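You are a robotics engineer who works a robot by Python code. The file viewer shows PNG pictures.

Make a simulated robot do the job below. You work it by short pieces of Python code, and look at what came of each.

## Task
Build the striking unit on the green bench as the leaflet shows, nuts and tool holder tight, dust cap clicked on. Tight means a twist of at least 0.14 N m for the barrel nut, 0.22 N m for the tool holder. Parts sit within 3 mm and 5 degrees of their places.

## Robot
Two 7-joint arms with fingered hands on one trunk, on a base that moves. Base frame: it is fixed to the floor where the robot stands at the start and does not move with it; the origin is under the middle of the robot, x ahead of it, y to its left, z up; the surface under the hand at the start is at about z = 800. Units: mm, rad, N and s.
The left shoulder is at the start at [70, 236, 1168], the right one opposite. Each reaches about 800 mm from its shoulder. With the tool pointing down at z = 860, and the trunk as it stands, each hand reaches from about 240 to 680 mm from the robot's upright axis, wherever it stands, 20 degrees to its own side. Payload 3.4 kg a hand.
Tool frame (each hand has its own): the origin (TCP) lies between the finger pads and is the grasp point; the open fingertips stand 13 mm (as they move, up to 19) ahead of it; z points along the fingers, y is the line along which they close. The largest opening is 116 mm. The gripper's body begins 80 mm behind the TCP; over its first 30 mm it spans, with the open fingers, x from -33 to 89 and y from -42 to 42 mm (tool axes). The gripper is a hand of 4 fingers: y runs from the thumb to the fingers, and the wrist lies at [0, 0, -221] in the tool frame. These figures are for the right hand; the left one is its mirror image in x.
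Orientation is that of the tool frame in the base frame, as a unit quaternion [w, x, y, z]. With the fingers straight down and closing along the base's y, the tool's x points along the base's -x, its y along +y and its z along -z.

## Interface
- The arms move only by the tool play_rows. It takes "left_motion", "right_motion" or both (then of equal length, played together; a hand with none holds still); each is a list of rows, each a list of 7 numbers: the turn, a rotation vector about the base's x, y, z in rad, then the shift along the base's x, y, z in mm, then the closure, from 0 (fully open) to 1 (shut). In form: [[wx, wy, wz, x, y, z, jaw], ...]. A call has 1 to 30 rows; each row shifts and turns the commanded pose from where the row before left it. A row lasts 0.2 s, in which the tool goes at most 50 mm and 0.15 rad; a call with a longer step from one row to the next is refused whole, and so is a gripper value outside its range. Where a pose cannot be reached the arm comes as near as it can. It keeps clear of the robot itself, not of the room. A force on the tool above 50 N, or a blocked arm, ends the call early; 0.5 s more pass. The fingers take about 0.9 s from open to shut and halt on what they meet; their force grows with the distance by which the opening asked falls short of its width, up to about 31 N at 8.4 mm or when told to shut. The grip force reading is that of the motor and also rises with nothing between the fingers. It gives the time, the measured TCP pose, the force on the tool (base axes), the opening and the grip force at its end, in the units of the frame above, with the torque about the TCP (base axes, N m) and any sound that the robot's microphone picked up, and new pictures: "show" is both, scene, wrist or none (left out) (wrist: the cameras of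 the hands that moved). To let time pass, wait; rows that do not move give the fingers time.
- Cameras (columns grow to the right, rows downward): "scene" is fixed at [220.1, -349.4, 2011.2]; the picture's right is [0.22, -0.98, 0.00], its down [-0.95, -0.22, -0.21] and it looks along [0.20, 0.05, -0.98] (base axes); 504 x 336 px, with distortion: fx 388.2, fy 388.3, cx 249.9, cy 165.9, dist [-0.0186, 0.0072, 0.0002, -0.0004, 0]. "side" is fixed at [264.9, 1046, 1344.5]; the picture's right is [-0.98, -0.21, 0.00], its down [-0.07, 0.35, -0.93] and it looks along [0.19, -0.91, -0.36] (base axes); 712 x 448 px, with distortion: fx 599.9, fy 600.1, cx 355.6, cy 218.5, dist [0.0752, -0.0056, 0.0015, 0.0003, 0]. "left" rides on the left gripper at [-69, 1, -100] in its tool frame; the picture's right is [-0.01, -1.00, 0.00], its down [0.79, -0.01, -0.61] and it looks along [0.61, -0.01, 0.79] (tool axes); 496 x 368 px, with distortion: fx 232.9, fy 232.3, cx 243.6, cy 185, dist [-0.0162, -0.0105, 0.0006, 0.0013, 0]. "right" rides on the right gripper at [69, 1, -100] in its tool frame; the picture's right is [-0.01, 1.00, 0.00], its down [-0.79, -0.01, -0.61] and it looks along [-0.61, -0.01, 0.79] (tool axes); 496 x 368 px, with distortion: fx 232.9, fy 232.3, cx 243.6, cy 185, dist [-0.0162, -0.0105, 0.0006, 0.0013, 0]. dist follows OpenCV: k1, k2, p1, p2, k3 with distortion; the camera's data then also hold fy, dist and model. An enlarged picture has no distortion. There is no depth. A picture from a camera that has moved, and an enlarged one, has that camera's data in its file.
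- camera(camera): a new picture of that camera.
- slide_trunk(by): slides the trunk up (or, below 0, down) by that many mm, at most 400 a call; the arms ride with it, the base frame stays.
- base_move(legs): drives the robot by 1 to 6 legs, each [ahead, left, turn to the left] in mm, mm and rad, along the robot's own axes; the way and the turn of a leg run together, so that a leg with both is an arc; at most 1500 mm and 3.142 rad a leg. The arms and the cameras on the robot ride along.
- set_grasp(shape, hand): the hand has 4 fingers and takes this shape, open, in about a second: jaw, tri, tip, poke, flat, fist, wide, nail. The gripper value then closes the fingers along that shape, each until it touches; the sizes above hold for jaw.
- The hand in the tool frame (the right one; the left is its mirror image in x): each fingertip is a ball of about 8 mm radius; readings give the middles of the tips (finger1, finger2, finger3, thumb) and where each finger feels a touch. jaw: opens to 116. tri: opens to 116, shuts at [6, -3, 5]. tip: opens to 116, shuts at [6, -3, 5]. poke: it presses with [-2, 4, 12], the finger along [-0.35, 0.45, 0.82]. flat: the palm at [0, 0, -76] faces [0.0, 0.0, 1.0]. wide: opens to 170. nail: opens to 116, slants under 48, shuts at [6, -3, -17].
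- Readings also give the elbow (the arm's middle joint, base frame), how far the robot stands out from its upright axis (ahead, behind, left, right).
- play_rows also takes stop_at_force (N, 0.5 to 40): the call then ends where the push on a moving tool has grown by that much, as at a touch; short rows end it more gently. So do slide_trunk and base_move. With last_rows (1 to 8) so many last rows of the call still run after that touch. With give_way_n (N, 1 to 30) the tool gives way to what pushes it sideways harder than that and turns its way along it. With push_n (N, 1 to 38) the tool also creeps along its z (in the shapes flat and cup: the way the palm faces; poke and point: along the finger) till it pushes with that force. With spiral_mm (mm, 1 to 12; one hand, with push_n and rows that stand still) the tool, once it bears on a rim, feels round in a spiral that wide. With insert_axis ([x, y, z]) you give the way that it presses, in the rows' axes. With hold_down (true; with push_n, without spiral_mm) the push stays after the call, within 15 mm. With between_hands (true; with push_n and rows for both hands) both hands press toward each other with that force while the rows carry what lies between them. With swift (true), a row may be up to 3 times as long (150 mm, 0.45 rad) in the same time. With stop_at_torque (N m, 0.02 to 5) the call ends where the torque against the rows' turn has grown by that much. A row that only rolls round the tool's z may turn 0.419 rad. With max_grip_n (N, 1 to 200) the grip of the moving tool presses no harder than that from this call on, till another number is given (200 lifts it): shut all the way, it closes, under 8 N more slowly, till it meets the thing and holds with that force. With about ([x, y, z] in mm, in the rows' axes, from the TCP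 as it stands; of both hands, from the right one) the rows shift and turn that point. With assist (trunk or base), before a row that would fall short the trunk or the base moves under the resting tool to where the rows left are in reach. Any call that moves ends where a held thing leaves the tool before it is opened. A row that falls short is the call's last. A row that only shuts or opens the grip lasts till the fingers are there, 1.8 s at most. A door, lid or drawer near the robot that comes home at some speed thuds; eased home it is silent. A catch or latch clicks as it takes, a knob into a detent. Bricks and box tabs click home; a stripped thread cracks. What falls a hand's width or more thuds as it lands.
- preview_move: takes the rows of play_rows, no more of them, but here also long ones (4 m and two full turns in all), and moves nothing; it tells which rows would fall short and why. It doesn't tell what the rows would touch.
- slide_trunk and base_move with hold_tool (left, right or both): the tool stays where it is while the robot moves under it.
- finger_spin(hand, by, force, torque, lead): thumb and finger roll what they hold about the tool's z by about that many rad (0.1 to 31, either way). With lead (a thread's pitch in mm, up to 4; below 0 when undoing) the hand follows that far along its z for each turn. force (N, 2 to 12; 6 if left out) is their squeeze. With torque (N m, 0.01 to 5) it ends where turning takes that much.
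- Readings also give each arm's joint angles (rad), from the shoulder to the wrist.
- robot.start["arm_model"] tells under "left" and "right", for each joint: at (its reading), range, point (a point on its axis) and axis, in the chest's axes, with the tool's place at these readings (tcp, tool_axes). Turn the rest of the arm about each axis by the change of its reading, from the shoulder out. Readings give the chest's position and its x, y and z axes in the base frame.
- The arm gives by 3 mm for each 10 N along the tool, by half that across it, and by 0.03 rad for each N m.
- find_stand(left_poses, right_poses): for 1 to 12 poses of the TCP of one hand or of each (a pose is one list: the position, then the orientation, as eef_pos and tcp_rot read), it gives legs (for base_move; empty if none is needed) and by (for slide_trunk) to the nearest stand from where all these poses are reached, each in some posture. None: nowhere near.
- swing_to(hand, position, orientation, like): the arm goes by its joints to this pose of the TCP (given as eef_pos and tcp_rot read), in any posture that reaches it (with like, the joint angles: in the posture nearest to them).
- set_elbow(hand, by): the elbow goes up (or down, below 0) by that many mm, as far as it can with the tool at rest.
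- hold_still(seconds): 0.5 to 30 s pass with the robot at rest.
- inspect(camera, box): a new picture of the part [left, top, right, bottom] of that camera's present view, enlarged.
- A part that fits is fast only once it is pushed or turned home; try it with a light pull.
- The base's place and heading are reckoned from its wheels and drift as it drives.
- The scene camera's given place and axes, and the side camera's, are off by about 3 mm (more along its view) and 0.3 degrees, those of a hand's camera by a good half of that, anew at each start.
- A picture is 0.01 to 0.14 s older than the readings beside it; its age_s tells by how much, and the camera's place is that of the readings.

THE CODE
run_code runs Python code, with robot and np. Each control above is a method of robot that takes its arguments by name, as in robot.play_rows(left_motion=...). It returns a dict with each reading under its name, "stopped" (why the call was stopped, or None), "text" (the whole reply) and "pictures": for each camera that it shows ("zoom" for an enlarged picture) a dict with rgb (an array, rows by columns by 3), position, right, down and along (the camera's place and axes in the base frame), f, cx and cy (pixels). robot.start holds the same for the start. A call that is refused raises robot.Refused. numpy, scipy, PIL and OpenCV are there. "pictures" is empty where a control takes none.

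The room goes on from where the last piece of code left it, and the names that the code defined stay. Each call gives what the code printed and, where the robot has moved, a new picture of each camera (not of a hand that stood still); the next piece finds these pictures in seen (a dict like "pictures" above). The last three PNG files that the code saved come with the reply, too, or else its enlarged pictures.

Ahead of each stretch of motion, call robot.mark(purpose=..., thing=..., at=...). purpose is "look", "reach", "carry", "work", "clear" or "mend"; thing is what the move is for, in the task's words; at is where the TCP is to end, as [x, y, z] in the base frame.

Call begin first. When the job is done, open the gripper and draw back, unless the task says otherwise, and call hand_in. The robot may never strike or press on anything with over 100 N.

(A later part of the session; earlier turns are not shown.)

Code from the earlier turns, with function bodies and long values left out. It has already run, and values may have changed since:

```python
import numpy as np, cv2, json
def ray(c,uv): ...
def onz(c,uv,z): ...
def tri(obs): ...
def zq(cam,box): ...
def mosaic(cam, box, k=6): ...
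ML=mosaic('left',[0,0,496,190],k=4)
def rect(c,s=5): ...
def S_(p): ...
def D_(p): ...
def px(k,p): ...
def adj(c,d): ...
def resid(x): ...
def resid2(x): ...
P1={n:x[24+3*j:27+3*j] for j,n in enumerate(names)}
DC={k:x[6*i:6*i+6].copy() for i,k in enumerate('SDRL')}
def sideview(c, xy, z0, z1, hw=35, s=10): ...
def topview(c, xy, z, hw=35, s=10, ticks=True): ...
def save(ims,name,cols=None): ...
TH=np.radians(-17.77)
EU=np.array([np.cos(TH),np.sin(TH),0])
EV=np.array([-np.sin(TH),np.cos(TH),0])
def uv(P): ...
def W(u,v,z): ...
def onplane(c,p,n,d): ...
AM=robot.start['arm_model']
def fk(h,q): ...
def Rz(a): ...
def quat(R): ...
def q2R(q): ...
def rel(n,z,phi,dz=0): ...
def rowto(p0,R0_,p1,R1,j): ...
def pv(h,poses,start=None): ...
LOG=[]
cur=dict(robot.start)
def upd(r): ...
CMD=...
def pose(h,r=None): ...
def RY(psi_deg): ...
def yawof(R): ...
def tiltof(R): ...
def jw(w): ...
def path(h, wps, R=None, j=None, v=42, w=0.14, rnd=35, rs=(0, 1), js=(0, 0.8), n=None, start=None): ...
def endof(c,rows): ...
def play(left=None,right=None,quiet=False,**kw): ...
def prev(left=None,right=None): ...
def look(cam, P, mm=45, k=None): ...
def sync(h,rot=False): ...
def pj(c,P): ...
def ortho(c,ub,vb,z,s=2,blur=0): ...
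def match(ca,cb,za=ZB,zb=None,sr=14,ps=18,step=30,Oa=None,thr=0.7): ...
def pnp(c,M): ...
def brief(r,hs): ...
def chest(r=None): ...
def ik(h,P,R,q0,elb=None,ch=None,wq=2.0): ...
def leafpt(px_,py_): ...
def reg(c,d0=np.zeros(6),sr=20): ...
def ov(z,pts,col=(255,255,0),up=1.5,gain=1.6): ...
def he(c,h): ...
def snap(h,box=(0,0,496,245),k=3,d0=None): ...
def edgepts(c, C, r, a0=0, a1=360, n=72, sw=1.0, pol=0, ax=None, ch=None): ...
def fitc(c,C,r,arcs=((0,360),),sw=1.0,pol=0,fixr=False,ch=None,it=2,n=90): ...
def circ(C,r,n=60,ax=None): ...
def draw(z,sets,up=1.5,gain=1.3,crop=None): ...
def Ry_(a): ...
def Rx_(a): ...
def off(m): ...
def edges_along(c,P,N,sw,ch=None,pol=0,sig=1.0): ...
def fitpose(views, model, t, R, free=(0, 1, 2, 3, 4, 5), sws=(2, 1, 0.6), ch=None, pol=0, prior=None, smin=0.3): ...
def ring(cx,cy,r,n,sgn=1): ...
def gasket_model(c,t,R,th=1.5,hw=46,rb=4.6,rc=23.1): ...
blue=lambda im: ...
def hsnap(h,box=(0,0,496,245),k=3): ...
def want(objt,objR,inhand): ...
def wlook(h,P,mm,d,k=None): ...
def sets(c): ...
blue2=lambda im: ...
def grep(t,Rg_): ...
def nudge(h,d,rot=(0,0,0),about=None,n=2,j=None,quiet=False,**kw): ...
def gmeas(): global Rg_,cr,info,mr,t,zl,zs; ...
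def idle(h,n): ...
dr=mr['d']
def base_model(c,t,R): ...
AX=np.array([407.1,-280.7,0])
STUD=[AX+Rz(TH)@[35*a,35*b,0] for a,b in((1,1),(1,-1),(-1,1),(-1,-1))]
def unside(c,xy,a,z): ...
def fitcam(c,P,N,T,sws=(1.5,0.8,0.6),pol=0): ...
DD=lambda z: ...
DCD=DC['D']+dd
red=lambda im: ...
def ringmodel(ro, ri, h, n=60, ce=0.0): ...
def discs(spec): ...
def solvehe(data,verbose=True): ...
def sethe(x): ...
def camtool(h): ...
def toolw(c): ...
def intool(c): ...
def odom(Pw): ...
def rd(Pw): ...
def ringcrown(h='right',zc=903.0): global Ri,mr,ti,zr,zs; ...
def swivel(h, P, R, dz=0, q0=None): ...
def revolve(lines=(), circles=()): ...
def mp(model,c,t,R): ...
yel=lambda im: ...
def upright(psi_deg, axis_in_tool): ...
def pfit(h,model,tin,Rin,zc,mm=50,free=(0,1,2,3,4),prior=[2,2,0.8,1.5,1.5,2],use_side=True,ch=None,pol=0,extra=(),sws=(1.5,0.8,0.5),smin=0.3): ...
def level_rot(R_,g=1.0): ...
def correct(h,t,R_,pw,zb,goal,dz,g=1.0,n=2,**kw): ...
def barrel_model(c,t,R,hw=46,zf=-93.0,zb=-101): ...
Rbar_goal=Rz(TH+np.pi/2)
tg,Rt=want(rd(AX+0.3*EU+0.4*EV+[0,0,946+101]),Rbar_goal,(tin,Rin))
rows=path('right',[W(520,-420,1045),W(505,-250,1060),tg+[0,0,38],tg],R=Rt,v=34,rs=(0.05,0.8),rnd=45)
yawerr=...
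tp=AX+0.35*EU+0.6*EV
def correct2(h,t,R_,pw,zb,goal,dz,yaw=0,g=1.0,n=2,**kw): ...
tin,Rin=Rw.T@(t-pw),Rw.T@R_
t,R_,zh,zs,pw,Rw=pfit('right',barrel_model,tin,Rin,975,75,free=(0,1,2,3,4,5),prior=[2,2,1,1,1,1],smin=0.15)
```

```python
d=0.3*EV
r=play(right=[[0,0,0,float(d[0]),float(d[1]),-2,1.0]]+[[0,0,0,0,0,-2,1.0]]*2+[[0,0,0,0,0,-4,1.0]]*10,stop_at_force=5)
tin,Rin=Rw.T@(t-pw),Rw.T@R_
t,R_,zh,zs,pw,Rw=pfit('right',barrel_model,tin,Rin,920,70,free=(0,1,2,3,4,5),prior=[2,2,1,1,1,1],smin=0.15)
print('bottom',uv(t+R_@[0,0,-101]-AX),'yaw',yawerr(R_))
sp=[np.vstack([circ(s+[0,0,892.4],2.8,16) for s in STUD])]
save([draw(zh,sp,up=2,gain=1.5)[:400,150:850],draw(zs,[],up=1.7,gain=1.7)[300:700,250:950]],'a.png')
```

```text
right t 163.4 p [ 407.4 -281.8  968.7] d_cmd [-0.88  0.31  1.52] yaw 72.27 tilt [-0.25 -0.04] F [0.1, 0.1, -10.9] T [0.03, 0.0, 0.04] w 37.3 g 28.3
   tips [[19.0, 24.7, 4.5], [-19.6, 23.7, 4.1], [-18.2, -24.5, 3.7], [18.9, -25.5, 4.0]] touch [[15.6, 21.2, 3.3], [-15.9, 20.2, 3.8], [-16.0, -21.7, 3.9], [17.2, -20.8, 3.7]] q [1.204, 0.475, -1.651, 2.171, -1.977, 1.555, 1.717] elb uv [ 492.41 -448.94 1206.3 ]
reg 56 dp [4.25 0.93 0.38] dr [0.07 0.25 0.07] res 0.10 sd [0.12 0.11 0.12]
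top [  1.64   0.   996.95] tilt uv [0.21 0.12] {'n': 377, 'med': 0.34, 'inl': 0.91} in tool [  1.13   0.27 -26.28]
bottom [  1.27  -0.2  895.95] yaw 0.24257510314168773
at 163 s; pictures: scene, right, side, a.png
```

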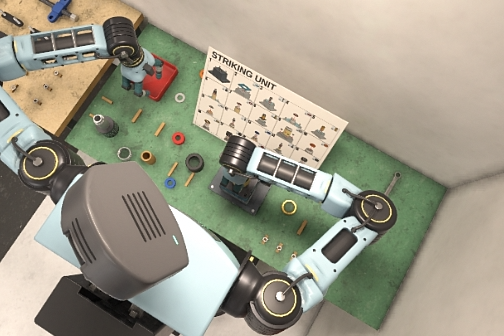

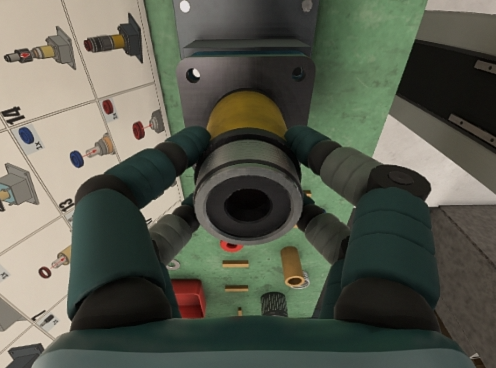

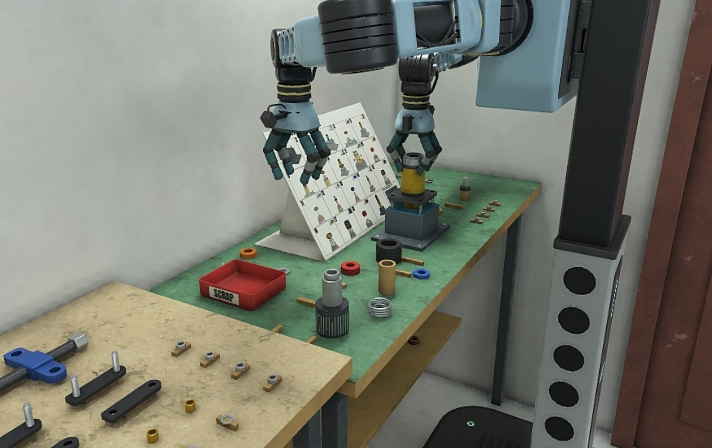

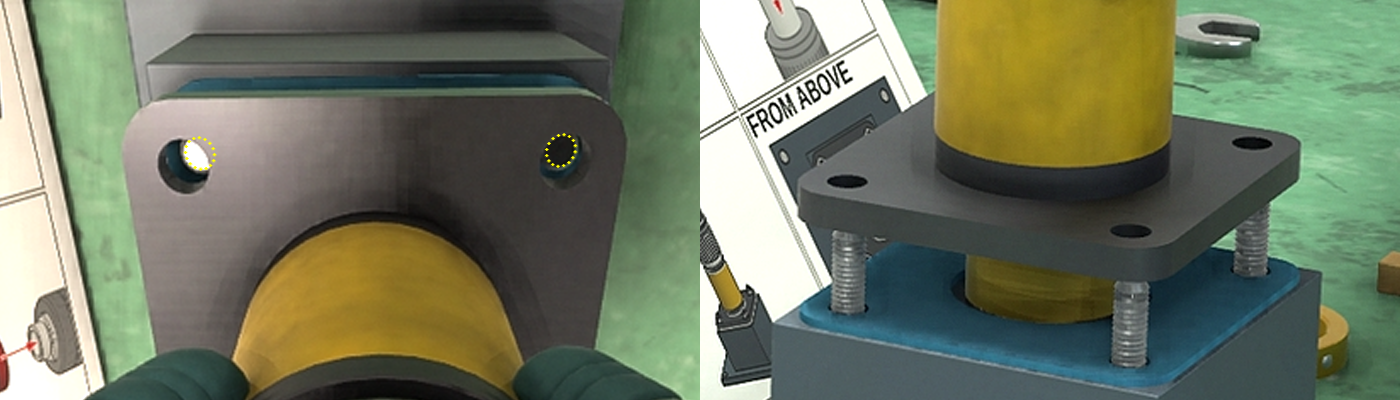

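```python
d=-1.0*EU+0.4*EV
r=play(right=[[0,0,0,float(d[0]),float(d[1]),-1,1.0]]+[[0,0,0,0,0,-1.5,1.0]]*4+[[0,0,0,0,0,-3,1.0]]*7,stop_at_force=9)
tin,Rin=Rw.T@(t-pw),Rw.T@R_
t,R_,zh,zs,pw,Rw=pfit('right',barrel_model,tin,Rin,910,70,free=(0,1,2,3,4,5),prior=[2,2,1,1,1,1],smin=0.15)
print('bottom',uv(t+R_@[0,0,-101]-AX),'yaw',yawerr(R_))
save([draw(zh,sp,up=2,gain=1.5)[:400,150:850],draw(zs,[],up=1.7,gain=1.7)[300:700,250:950]],'a.png')
```

```text
STOPPED stopped in row 12 (right hand): the force on the tool changed by as much as was asked; the commanded pose now lies on the row's line, as far along as the tool got
stopped in row 12 (right hand): the force on the tool changed by as much as was asked; the commanded pose now lies on the row's line, as far along as the tool got
right t 166.5 p [ 404.8 -274.4  959.5] d_cmd [-2.65  7.02 20.32] yaw 86.59 tilt [ 0.7  -1.07] F [-0.3, 0.4, 6.8] T [-1.27, -0.23, 0.01] w 28.9 g 27.6
   tips [[18.5, 22.0, 3.2], [-18.5, 4.8, -0.7], [-19.1, 0.4, -6.1], [20.8, -22.5, 2.9]] touch [[18.0, 21.0, 3.7], None, None, [21.1, -21.5, 4.1]] q [1.222, 0.443, -1.705, 2.157, -2.005, 1.531, 1.501] elb uv [ 496.64 -438.55 1209.6 ]
reg 69 dp [1.55 0.29 0.68] dr [ 0.28  0.74 -1.3 ] res 0.08 sd [0.07 0.09 0.05]
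top [  -5.37    2.51 1000.81] tilt uv [-4.89  4.51] {'n': 339, 'med': 0.7, 'inl': 0.7} in tool [  1.88  -0.74 -26.32]
bottom [  3.25  -5.44 900.5 ] yaw 22.566615391458125
at 168 s; pictures: scene, right, side, a.png
```

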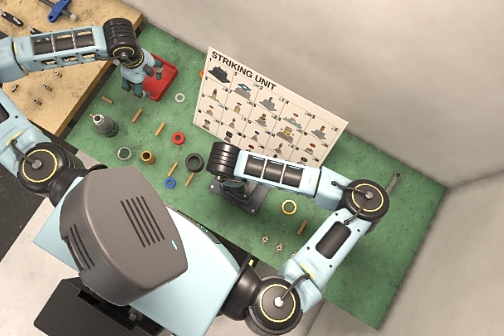

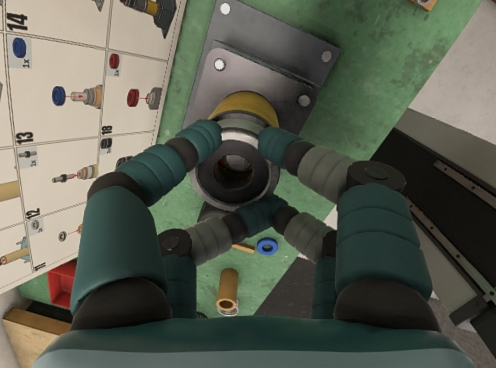

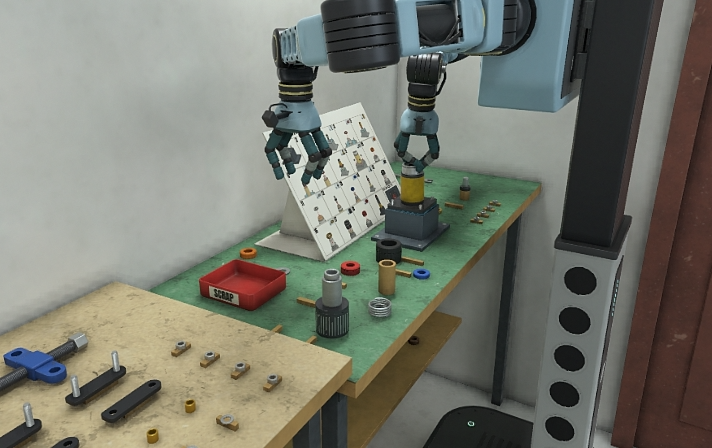

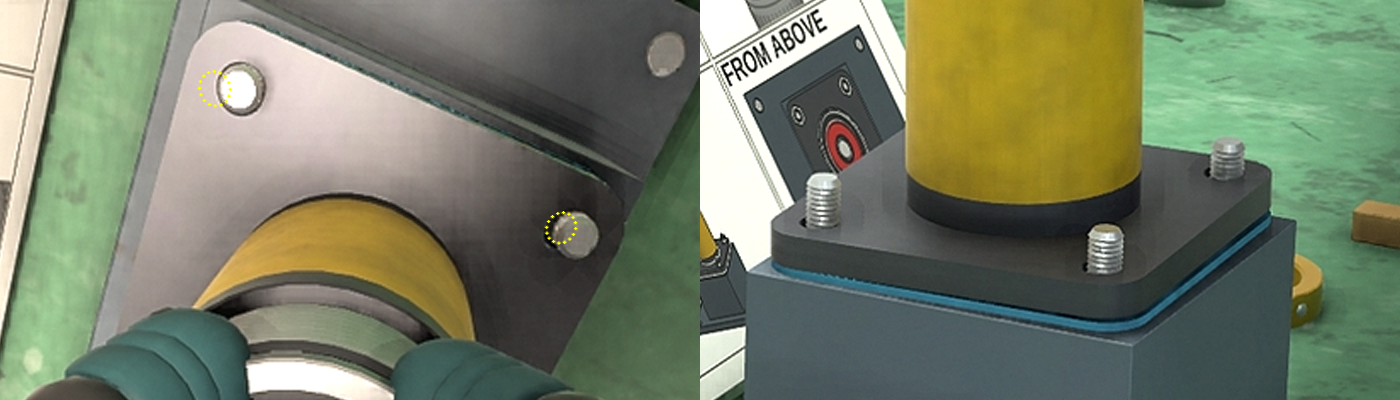

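```python
print(LOG[-1]['text'])
r=upd(robot.hold_still(seconds=0.5));brief(r,['right']);print(r['chest position'],r['robot x, y, heading'])
zs=wlook('side',AX+[0,0,950],90,DCD);z=robot.camera(camera='right')['pictures']['right']
save([draw(zs,[],up=1.4)[:,200:800],cv2.resize(z['rgb'],None,fx=1.6,fy=1.6)],'a.png')
```

```text
clock: 166.5
left_eef_pos: [590.0, 22.2, 1027.8]
left_tcp_rot: [0.001, -0.592, 0.806, -0.001]
left_wrist_force: [-0.4, 0.2, 0.5]
left_wrist_torque: [-0.03, -0.01, -0.01]
left_width: 41.7
left_grasp_force: 0.1
left_shape: tri
left_fingertips: [[-18.7, 29.0, 4.8], [19.2, 29.5, 5.9], [18.7, -28.4, 3.5], [-18.7, -27.9, 4.1]]
left_joint angles: [1.524, 1.407, -1.693, 2.18, -1.677, 1.436, 0.78]
left_elbow: [423.4, 270.4, 1292.2]
right_eef_pos: [404.8, -274.4, 959.5]
right_tcp_rot: [-0.002, -0.686, 0.728, -0.011]
right_wrist_force: [-0.3, 0.4, 6.8]
right_wrist_torque: [-1.27, -0.23, 0.01]
right_width: 28.9
right_grasp_force: 27.6
right_shape: tip
right_fingertips: [[18.5, 22.0, 3.2], [-18.5, 4.8, -0.7], [-19.1, 0.4, -6.1], [20.8, -22.5, 2.9]]
right_touch: [[18.0, 21.0, 3.7], -, -, [21.1, -21.5, 4.1]]
right_joint angles: [1.222, 0.443, -1.705, 2.157, -2.005, 1.531, 1.501]
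right_elbow: [339.1, -569.2, 1209.6]
right joints allow a turn about the tool's z of: [1.745, -4.887]
trunk travel left (down, up): [-808.0, 132.0]
robot x, y, heading: [136.8, -165.8, -0.305]
stands out: [439.0, 263.0, 571.0, 382.0]
chest position: [137.8, -160.5, 1301.8]
chest axes: [[0.9539, -0.3002, 0.0], [0.3002, 0.9539, -0.0033], [0.001, 0.0031, 1.0]]
stopped in row 12 (right hand): the force on the tool changed by as much as was asked; the commanded pose now lies on the row's line, as far along as the tool got
left_mean force: [0.1, 0.03, 0.2]
right_mean force: [-10.96, -4.74, 10.52]
right t 168.4 p [ 402.7 -281.8  973.1] d_cmd [-4.75 -0.38 33.92] yaw 93.20 tilt [ 2.76 -5.91] F [-10.7, -6.2, 10.2] T [-0.05, -0.19, -0.26] w 20.6 g 28.3
   tips [[19.1, 11.8, 2.5], [-18.6, 8.0, 1.1], [-19.5, 9.4, -8.8], [21.7, -18.7, 3.8]] touch [[17.9, 11.1, 2.6], None, None, [21.2, -18.8, 4.5]] q [1.271, 0.377, -1.721, 2.169, -2.002, 1.62, 1.459] elb uv [ 502.67 -425.59 1219.9 ]
[135.6, -165.6, 1301.4] [136.7, -165.9, -0.305]
at 168 s; pictures: scene, side, a.png
```

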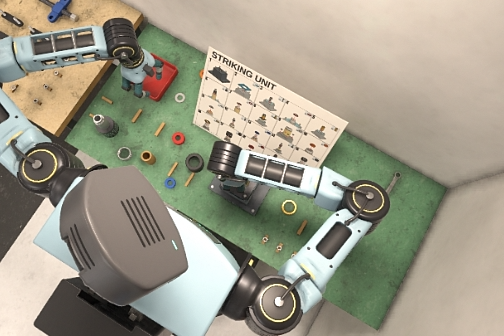

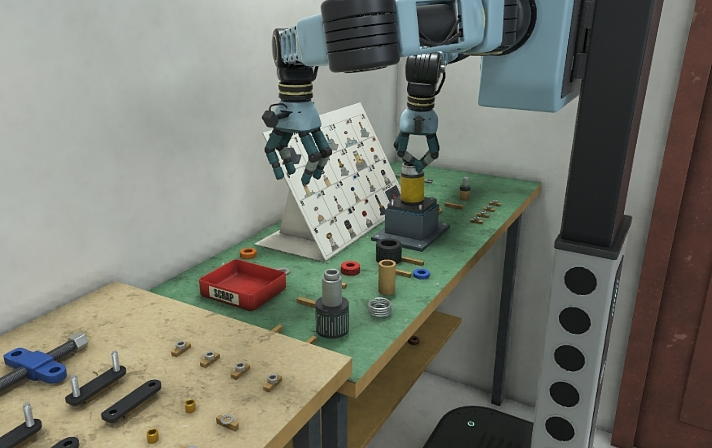

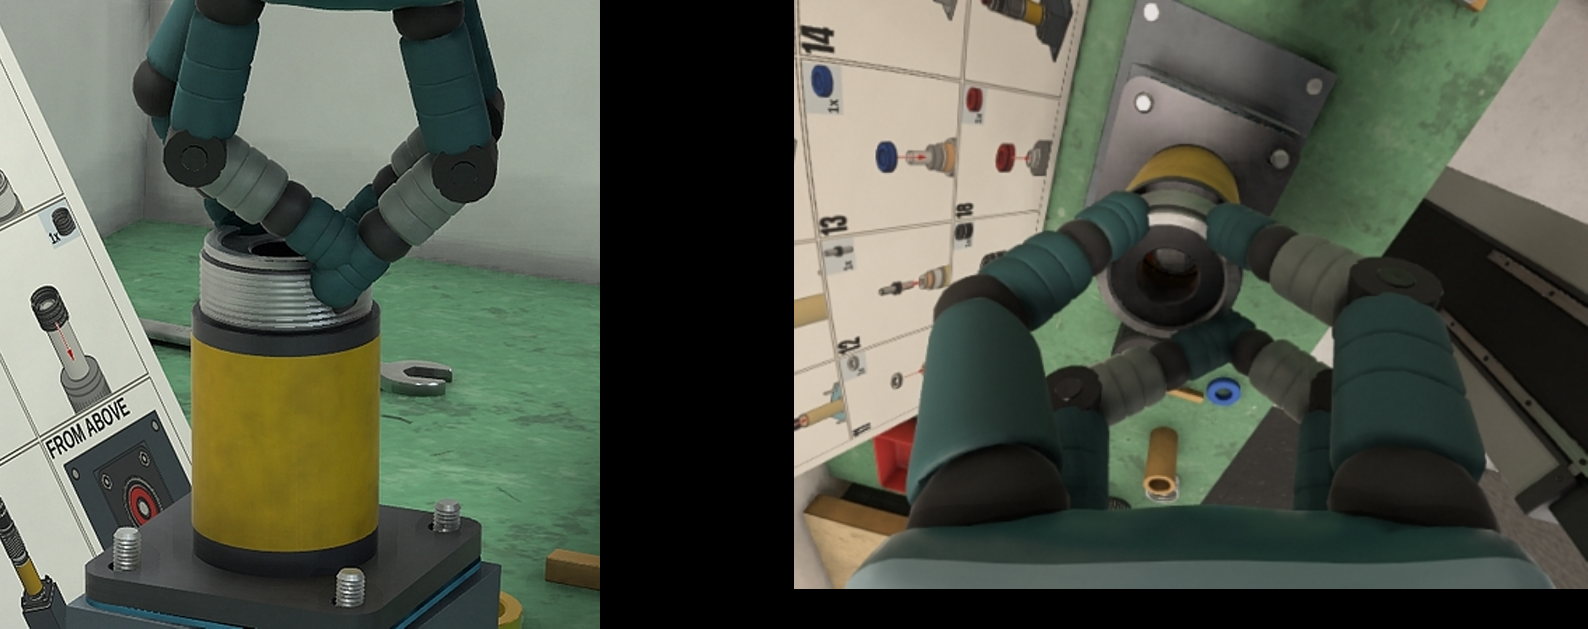

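```python
robot.mark(purpose='mend',thing='barrel',at=[404.,-281.,1010.])
r=play(right=[[0,0,0,0,0,4,jw(45)],[0,0,0,0,0,8,jw(70)],[0,0,0,0,0,15,jw(70)],[0,0,0,0,0,15,jw(70)],[0,0,0,0,0,0,jw(70)],[0,0,0,0,0,0,jw(70)]])
print(r['chest position'],r['robot x, y, heading'])
sync('right',True)
zs=wlook('side',AX+[0,0,930],70,DCD);mr=snap('right',(0,0,496,245),d0=dr);zh=wlook('right',AX+[0,0,930],60,mr['d'])
t,R_,info=fitpose([zh,zs],barrel_model,AX+[0,0,975.6],Rz(TH+np.pi/2),sws=(2,1,0.5),smin=0.15);print(uv(t-AX),tiltof(R_),yawerr(R_),info)
save([draw(zs,[mp(barrel_model,zs,t,R_)],up=1.7)[:,250:950],draw(zh,[mp(barrel_model,zh,t,R_)]+sp,up=2)],'a.png')
```

```text
left_mean force: [-0.01, 0.0, 0.04]
right_mean force: [-0.08, -0.19, 0.26]
right t 170.5 p [ 407.  -279.7 1007.6] d_cmd [-0.45  1.72 26.42] yaw 93.71 tilt [ 2.39 -5.99] F [-0.6, 0.6, 0.3] T [0.01, -0.03, 0.01] w 69.2 g 0.0
   tips [[19.5, 43.1, 4.8], [-18.9, 43.0, 3.6], [-18.5, -42.8, 4.1], [18.5, -43.1, 5.6]] touch None q [1.321, 0.379, -1.641, 2.204, -1.904, 1.681, 1.457] elb uv [ 507.99 -424.83 1233.8 ]
[139.3, -163.0, 1301.2] [136.8, -165.9, -0.305]
reg 133 dp [4.24 0.58 0.45] dr [-0.02  0.18  0.09] res 0.08 sd [0.07 0.05 0.03]
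[  0.43  -1.   974.88] [ 0.18 -0.43] -0.2075429341170915 {'n': 412, 'med': 0.37, 'inl': 0.9}
at 171 s; pictures: scene, right, side, a.png
```

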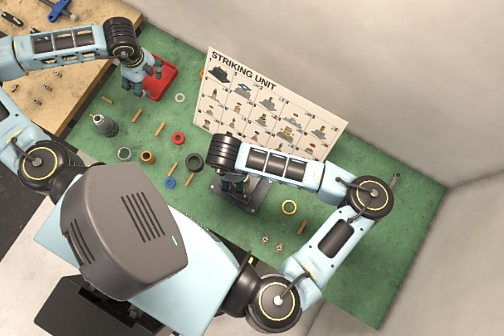

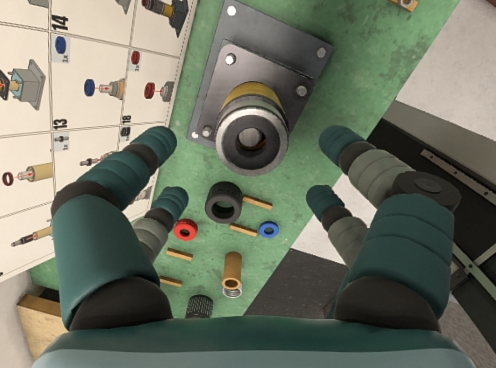

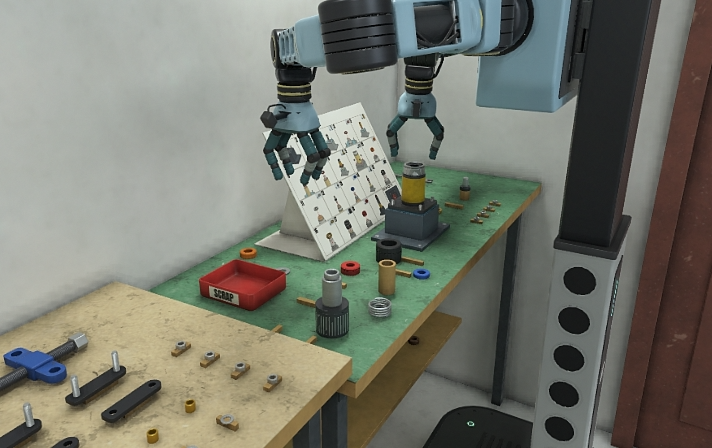

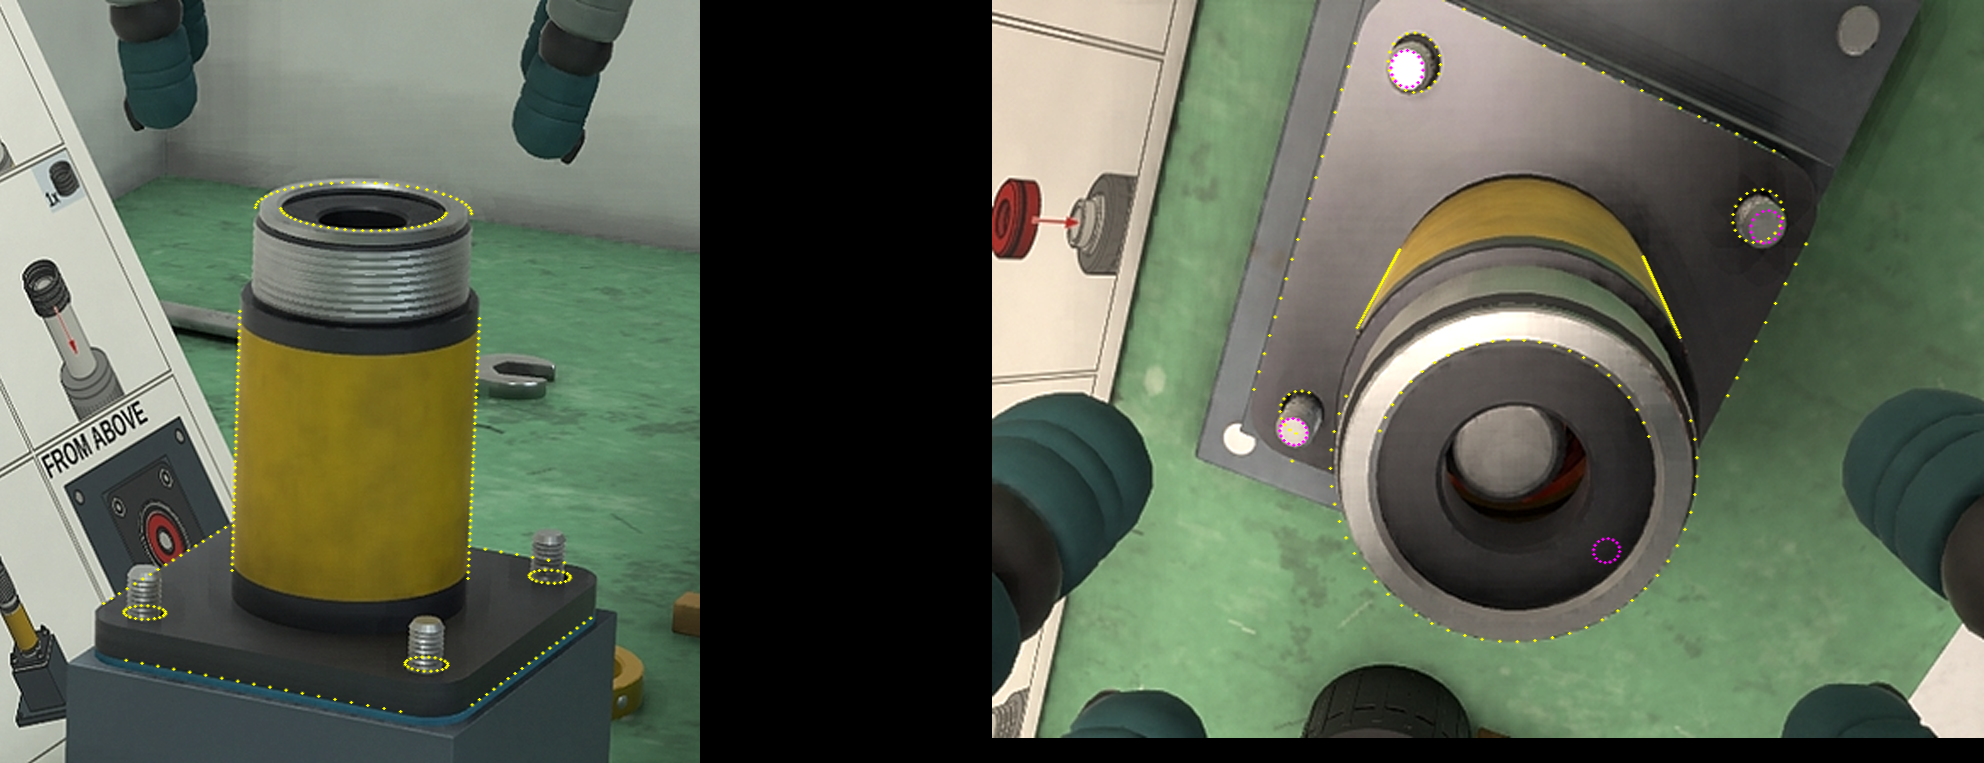

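```python
zh=wlook('right',AX+[0,0,950],20,mr['d'])
tc2,_,info=fitpose([zh],discs([(7.0,0,1),(8.9,-1.8,1)]),AX+0.4*EU+[0,0,958.3],np.eye(3),free=(0,1,2),sws=(1,0.6,0.4),smin=0.15);print(uv(tc2-AX),info)
zsc=adj(look('scene',AX+[0,0,975],30),DC['S'])
c0=AX+0.4*EU
save([draw(zh,[circ(c0+[0,0,958.3],7),circ(c0+[0,0,936],12.6),circ(c0+[0,0,936],15.2),circ(c0+[0,0,939.3],16.5)],up=2,gain=2.0)],'a.png')
```

```text
[  1.08   0.46 957.8 ] {'n': 72, 'med': 0.84, 'inl': 0.54}
at 171 s; pictures: a.png
```

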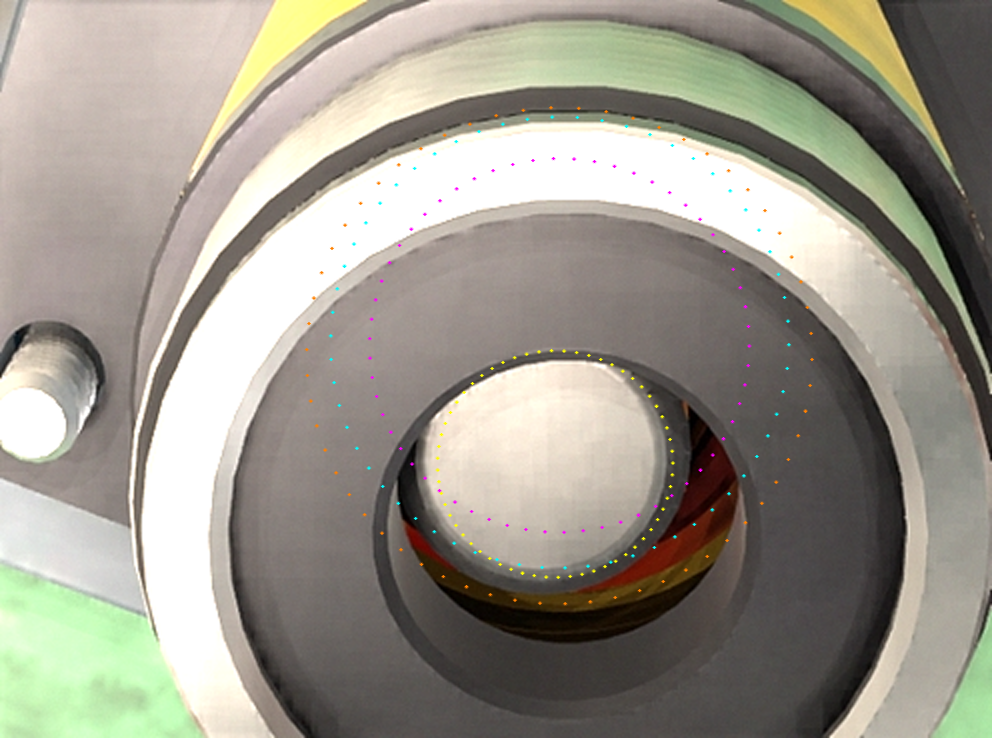

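```python
def hand_spheres(h,j,shape):
    w=116*(1-j);ty=w/2+8;sx=1 if h=='right' else -1;S=[]
    nail=shape=='nail' and w<46
    tz,ky,kz=(-17,50+0.45*(ty-8),-44) if nail else (5,40+0.28*(ty-8),-32)
    for x in(19,-19):
        for s in(1,-1):
            for a in np.linspace(0,1,6): S.append([x,s*(ty+(ky-ty)*a),tz+(kz-tz)*a,8.3+2.7*a,0 if a>0.3 else 1])
            for a in np.linspace(0.25,1,4): S.append([x,s*(ky+(28-ky)*a),kz+(-76-kz)*a,11,0])
    for x in(-18,18):
        for y in(-27,0,27):
            for z in(-92,-112): S.append([x,y,z,16,0])
    for z in(-145,-180,-221): S.append([0,0,z,38,0])
    S+=[[sx*79,y,-110,15,0] for y in(-5,5)]+[[sx*50,0,-110,8,0],[sx*60,0,-130,8,0]]+[[-sx*42,0,z,12,0] for z in(-97,-112)]
    return np.array(S,float)
PARTS={n:(uv(P1[n])[:2],r_,zt_) for n,r_,zt_ in[('cap',20,816),('sleeve',28,842),('blue',17,810),('spring',21,822),('cage',23,811),('orange',18,814),('washer',17,805),('anvil',15,864),('holder',28,912),('n1',8,815),('n2',8,815),('n3',8,815),('n4',8,815)]}
PARTS['pstand']=(uv(P1['piston'])[:2],16,862);PARTS['astand']=(uv(P1['anvil'])[:2],14,830)
TOWER=[(27,954),(24.3,975.5)]
def sd_box(P,lo,hi):
    q=np.maximum(np.array(lo)-P,P-np.array(hi));return np.linalg.norm(np.maximum(q,0),axis=1)+np.minimum(q.max(1),0)
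def sd_cyl(P,c,r,zt):
    q=np.stack([np.linalg.norm(P[:,:2]-c,axis=1)-r,P[:,2]-zt],1);return np.linalg.norm(np.maximum(q,0),axis=1)+np.minimum(q.max(1),0)
def clear(h,p,R,j,skip=(),held=None):
    S=hand_spheres(h,j,cur[h+'_shape'])
    if held is not None: S=np.vstack([S,held])
    Pw=S[:,:3]@R.T+p+odom(p);P=np.stack([Pw@EU,Pw@EV,Pw[:,2]],1);a=uv(AX)[:2];D={}
    D['bench']=P[:,2]-802;D['wall']=np.minimum(795-P[:,0],P[:,1]+711)
    n=np.array([-0.868,0,0.497]);e=np.array([0.497,0,0.868]);Q=P-[565,0,804]
    D['leaflet']=np.minimum(sd_box(np.stack([Q@e,P[:,1],Q@n],1),[0,-323,-5],[302,97,0]),sd_box(P,[565,-323,802],[715,97,807]))
    D['base']=np.minimum(sd_box(P,[a[0]-50,a[1]-50,802],[a[0]+50,a[1]+50,882.5]),sd_box(P,[a[0]-63,a[1]-83,802],[a[0]+63,a[1]+83,812]))
    D['tower']=np.min([sd_cyl(P,a,r_,z_) for r_,z_ in TOWER],0)
    D['studs']=np.min([sd_cyl(P,uv(s)[:2],4,892.5) for s in STUD],0)
    D['tray']=sd_box(P,[564,228,802],[696,341,830]);D['bench2']=sd_box(P,[300,423,700],[900,900,850])
    for k,(c,r_,z_) in PARTS.items(): D[k]=sd_cyl(P,c,r_,z_)
    return {k:float((d-S[:,3]).min()) for k,d in D.items() if k not in skip}
def check(h,rows,skip=(),held=None,start=None):
    c=start or CMD[h];worst={};cp,cR=chest();sh=cp+cR@np.array(AM[h]['point'][1]);ds=[]
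    for i in range(len(rows)):
        for f in(0.5,1):
            e=endof(endof(c,rows[:i]) if i else c,[list(np.array(rows[i][:6])*f)+[rows[i][6]]])
            for k,v in clear(h,e['p'],e['R'],e['j'],skip,held).items():
                if v<worst.get(k,(1e9,))[0]: worst[k]=(round(v,1),i+1)
            ds.append(np.linalg.norm(e['p']-221*e['R'][:,2]-sh))
    print(h,len(rows),'rows; nearest',sorted(worst.items(),key=lambda kv:kv[1][0])[:4],'wrist dist',round(min(ds)),round(max(ds)))
    return min(v[0] for v in worst.values()),min(ds),max(ds)
def hexmodel(af=13.0,h=6.5,ri=4.0):
    def mdl(c,t,R):
        s=np.linspace(-2.8,2.8,7);L=[]
        for k in range(6):
            Q=Rz(k*np.pi/3);L.append((np.stack([0*s+af/2,s,0*s],1)@Q.T,np.tile(Q@[1,0,0],(7,1)),np.tile(Q@[0,1,0],(7,1))))
        P,N,T=[np.vstack([l[i] for l in L]) for i in range(3)]
        if ri:
            P2,N2,T2=ring(0,0,ri,24,-1);P,N,T=np.vstack([P,P2]),np.vstack([N,N2]),np.vstack([T,T2])
        return P,N,T
    return mdl
HEX=hexmodel()
ims=[];NUT={}
for n in('n1','n2','n3','n4'):
    zc=adj(look('scene',P1[n],20),DC['S']);ims.append(topview(zc,P1[n][:2],814.6,14,14))
ims+=[topview(adj(ML,DC['L']),P1[n][:2],814.6,14,14) for n in('n1','n2','n3','n4')]
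save(ims,'a.png',4)
```

```text
at 171 s; pictures: a.png
```

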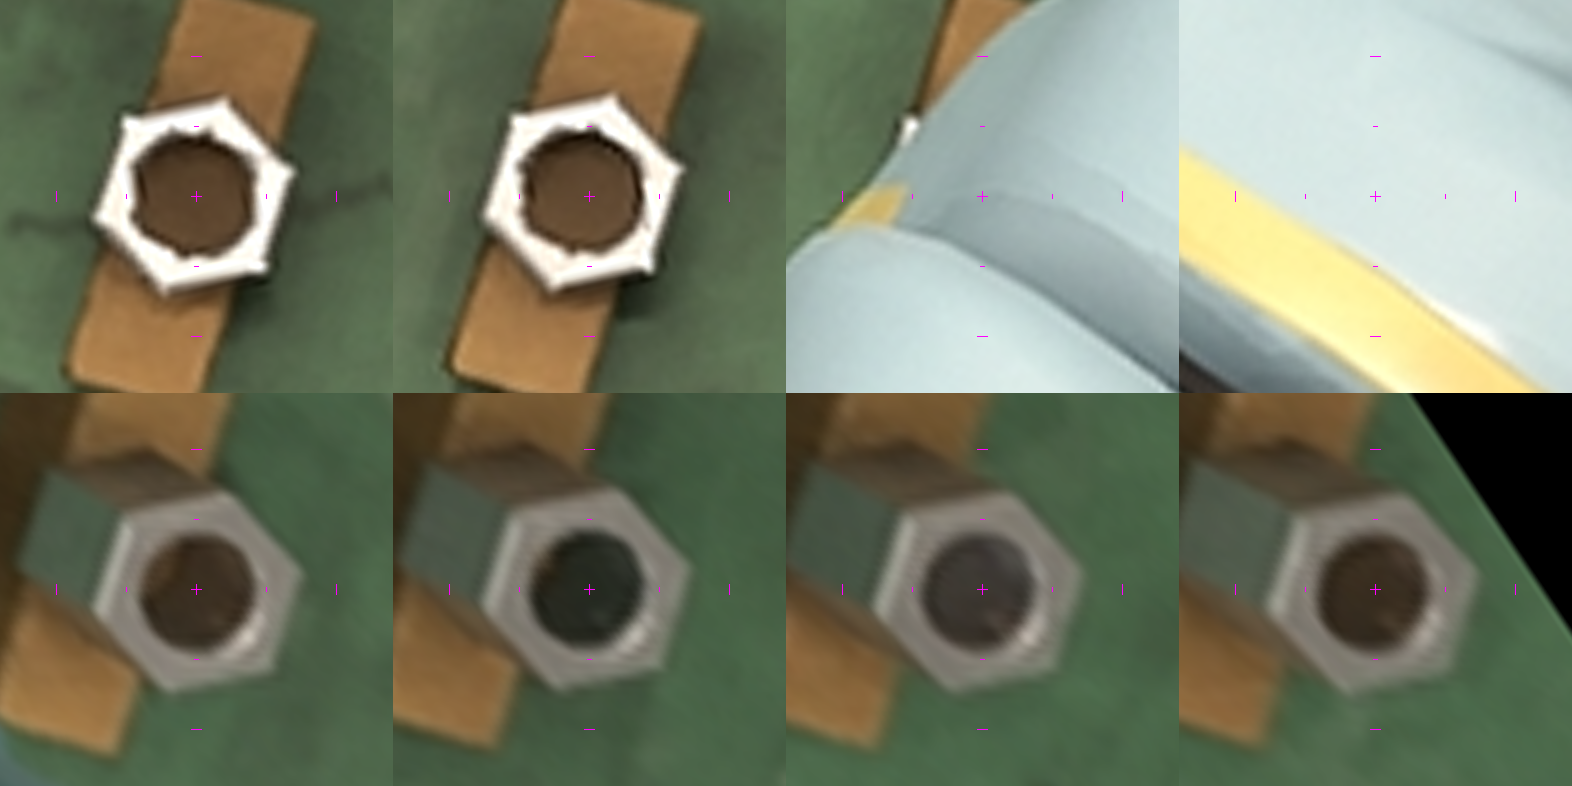

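```python
def RP(phi): return RY(phi+np.degrees(TH))
NUTP={n:P1[n]+[0.1,0.2,0] for n in('n1','n2','n3','n4')}
Rn=RP(180);tg=rd(NUTP['n1']+[0,0,-3.0])-Rn@[19,0,5]
robot.mark(purpose='reach',thing='first barrel nut',at=[float(a) for a in tg])
sync('right',True)
rows=path('right',[W(485,-255,1005),W(440,-292,905),tg+[0,0,40],tg+[0,0,18]],R=Rn,j=jw(24),v=36,rs=(0.05,0.9),js=(0.2,0.8),rnd=50)
check('right',rows)
ok=prev(right=rows)
```

```text
right 12 rows; nearest [('n1', (10.6, 12)), ('n2', (18.4, 12)), ('bench', (19.4, 12)), ('tower', (21.1, 2))] wrist dist 250 309
preview: ['every row is in reach']
at 171 s; pictures: scene, side
```

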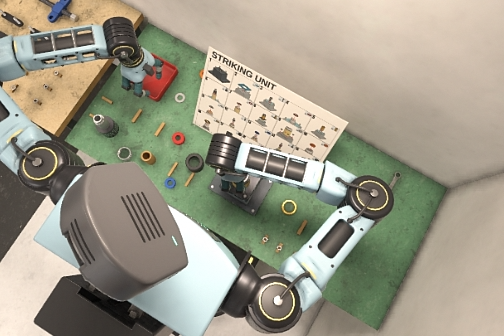

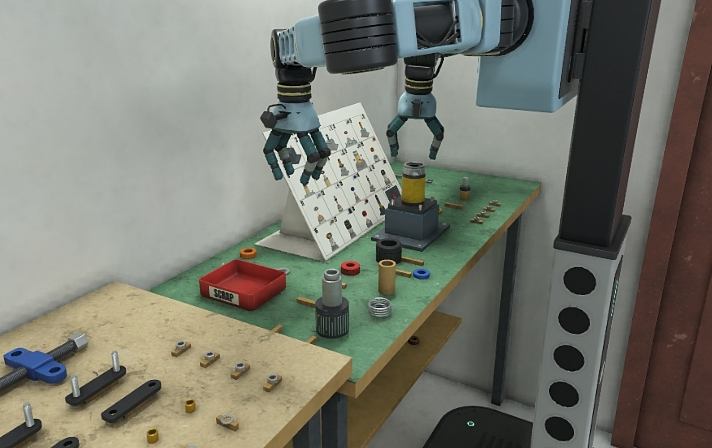

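```python
print(np.round(np.array(rows),3))
print(tg, Rn)
```

```text
[[  0.     0.     0.    -2.72 -13.16  -0.31   0.4 ]
 [  0.01   0.01   0.12  -6.29 -30.42  -0.71   0.4 ]
 [  0.01   0.01   0.13  -6.64 -30.29  -1.48   0.41]
 [  0.01   0.01   0.13 -10.46 -26.93 -10.43   0.47]
 [  0.01   0.01   0.13 -14.11 -16.27 -21.89   0.53]
 [  0.01   0.01   0.13 -14.63  -6.69 -26.54   0.59]
 [  0.01   0.01   0.13 -17.32  -3.46 -25.48   0.66]
 [  0.01   0.01   0.13 -21.92   1.06 -21.87   0.72]
 [  0.01   0.01   0.13 -25.24   5.43 -17.16   0.78]
 [  0.01   0.01   0.13 -25.94   7.32 -15.44   0.79]
 [  0.     0.     0.04 -21.56   6.09 -21.11   0.79]
 [  0.     0.     0.    -2.42   0.68 -12.98   0.79]]
[ 237.76 -386.33  814.21] [[ 0.95 -0.31  0.  ]
 [-0.31 -0.95  0.  ]
 [ 0.    0.   -1.  ]]
at 171 s; pictures: none, as the robot has not moved
```

```python
a=robot.camera(camera='scene')['pictures']['scene'];b=robot.camera(camera='side')['pictures']['side'];c=robot.camera(camera='right')['pictures']['right'];d=robot.camera(camera='left')['pictures']['left']
save([a['rgb'],b['rgb'],c['rgb'],d['rgb']],'a.png',2)
```

```text
at 171 s; pictures: a.png
```

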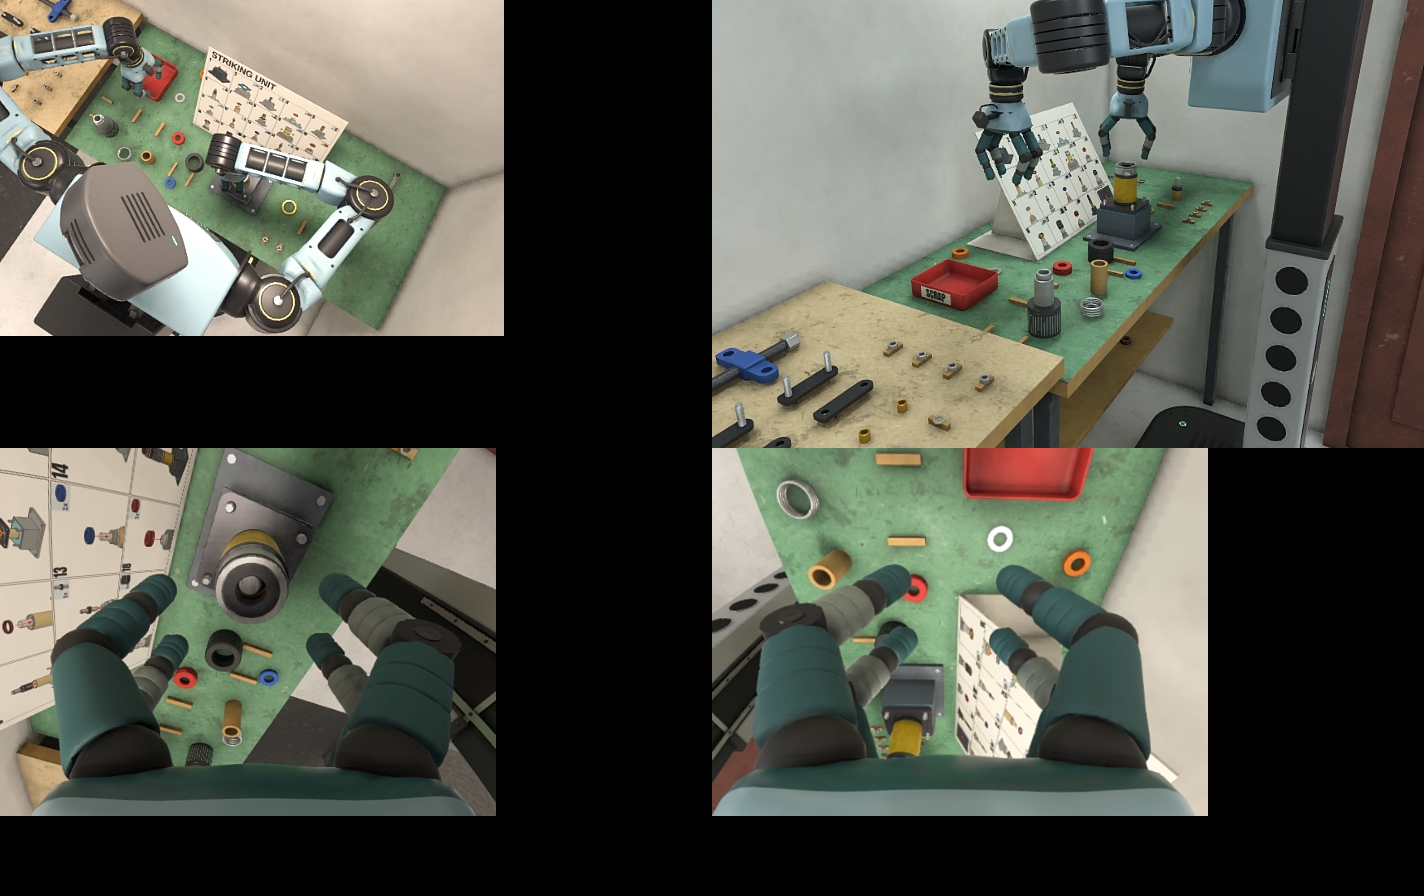

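```python
robot.mark(purpose='reach',thing='first barrel nut',at=[float(a) for a in tg])
r=play(right=rows)
m=snap('right',(0,0,496,245),d0=dr);pw,Rw=toolw(adj(m,m['d']));print('pw-read',pw-pose('right')[0],'odom',odom(pw),'yaw',yawof(Rw),yawof(pose('right')[1]))
zh=wlook('right',NUTP['n1'],25,m['d'])
t,R_,info=fitpose([zh],HEX,NUTP['n1'],Rz(TH+np.pi/2),free=(0,1,5),sws=(1.5,0.8,0.5))
print(uv(t),info,'in tool',Rw.T@(t-pw),'nut yaw',np.degrees(np.arctan2(R_[1,0],R_[0,0])-TH))
save([draw(zh,[mp(HEX,zh,t,R_)])],'a.png')
```

```text
right t 174.4 p [ 237.5 -383.7  829.8] d_cmd [-0.26  2.63 -2.41] yaw 162.05 tilt [0.17 0.32] F [0.8, 0.0, -0.2] T [0.0, 0.01, 0.0] w 23.5 g 0.1
   tips [[18.7, 20.2, 5.0], [-19.1, 20.8, 3.9], [-18.6, -19.7, 4.8], [19.1, -19.9, 5.2]] touch None q [1.002, 0.969, -2.234, 2.382, -2.709, 1.18, 0.225] elb uv [ 390.61 -560.53 1191.  ]
reg 44 dp [4.3  4.25 1.52] dr [-0.02  0.14  0.13] res 0.20 sd [0.14 0.06 0.04]
pw-read [2.03 2.8  3.79] odom [1.51 2.37 2.48] yaw 162.26030981734485 162.05456103696633
[ 363.35 -292.66  814.67] {'n': 53, 'med': 0.76, 'inl': 0.55} in tool [18.97  3.2  18.93] nut yaw 89.89333745414568
at 174 s; pictures: scene, right, side, a.png
```

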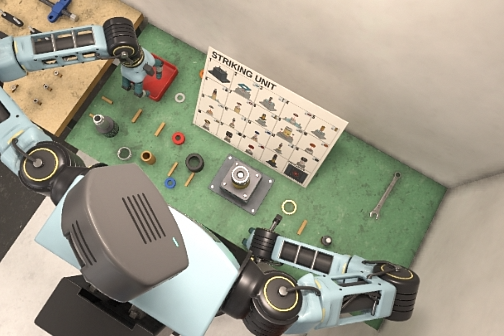

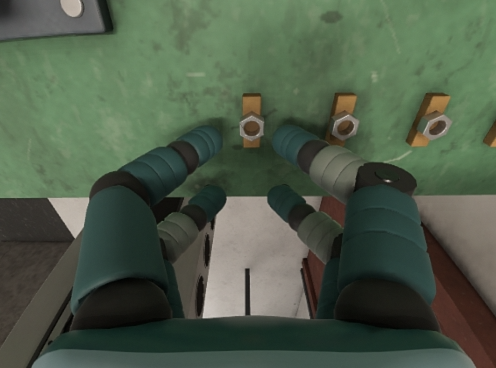

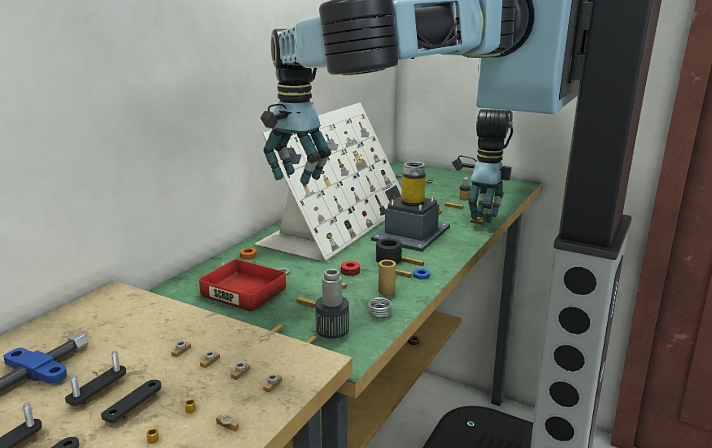

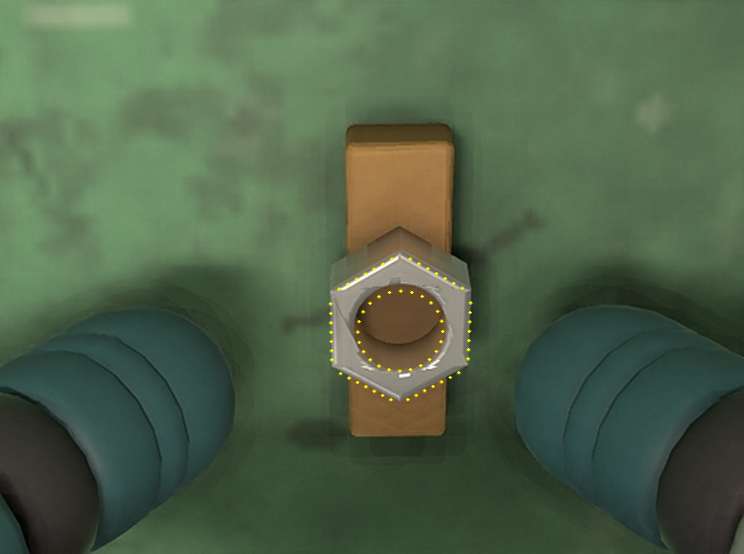

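```python
def go_true(h,d,n=3,j=None,rot=(0,0,0),**kw):
    # move the real tool by d, letting the lag between aim and reading run out
    p=pose(h)[0];res=p-CMD[h]['p'];res=np.where(np.abs(res)>0.7,res,0)
    return nudge(h,np.array(d)+res,rot=rot,n=n,j=j,**kw)
it=Rw.T@(t-pw)
d=Rw@(it-[19,0.15,2.1])
r=go_true('right',d,n=4,stop_at_force=3)
m=snap('right',(0,0,496,245),d0=dr);pw,Rw=toolw(adj(m,m['d']))
zh=wlook('right',NUTP['n1'],25,m['d'])
t,R_,info=fitpose([zh],hexmodel(ri=0),t,R_,free=(0,1,5),sws=(1.0,0.5))
print(uv(t),info,'in tool',Rw.T@(t-pw),'z',pw[2])
save([draw(zh,[mp(HEX,zh,t,R_)])],'a.png')
```

```text
STOPPED stopped in row 4 (right hand): the force on the tool changed by as much as was asked; the commanded pose now lies on the row's line, as far along as the tool got
stopped in row 4 (right hand): the force on the tool changed by as much as was asked; the commanded pose now lies on the row's line, as far along as the tool got
right t 176.1 p [ 237.5 -386.2  814.3] d_cmd [0.63 0.27 1.36] yaw 162.05 tilt [0.05 0.34] F [0.0, 0.0, 0.4] T [-0.03, 0.04, -0.01] w 23.5 g 0.0
   tips [[18.7, 20.2, 5.0], [-19.1, 20.8, 3.9], [-18.6, -19.7, 4.8], [19.1, -19.9, 5.2]] touch [[18.1, 20.7, 13.2], None, None, None] q [0.984, 0.934, -2.251, 2.313, -2.73, 1.133, 0.241] elb uv [ 394.75 -555.42 1187.9 ]
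   moved uv [  0.76  -2.38 -15.5 ] asked [ -0.8   -0.4  -19.26]
reg 35 dp [5.95 4.71 0.39] dr [-0.2   0.07  0.12] res 0.23 sd [0.12 0.06 0.05]
[ 363.42 -292.62  814.67] {'n': 42, 'med': 0.46, 'inl': 0.81} in tool [18.43  1.16  2.16] z 816.8130769102329
at 176 s; pictures: scene, right, side, a.png
```

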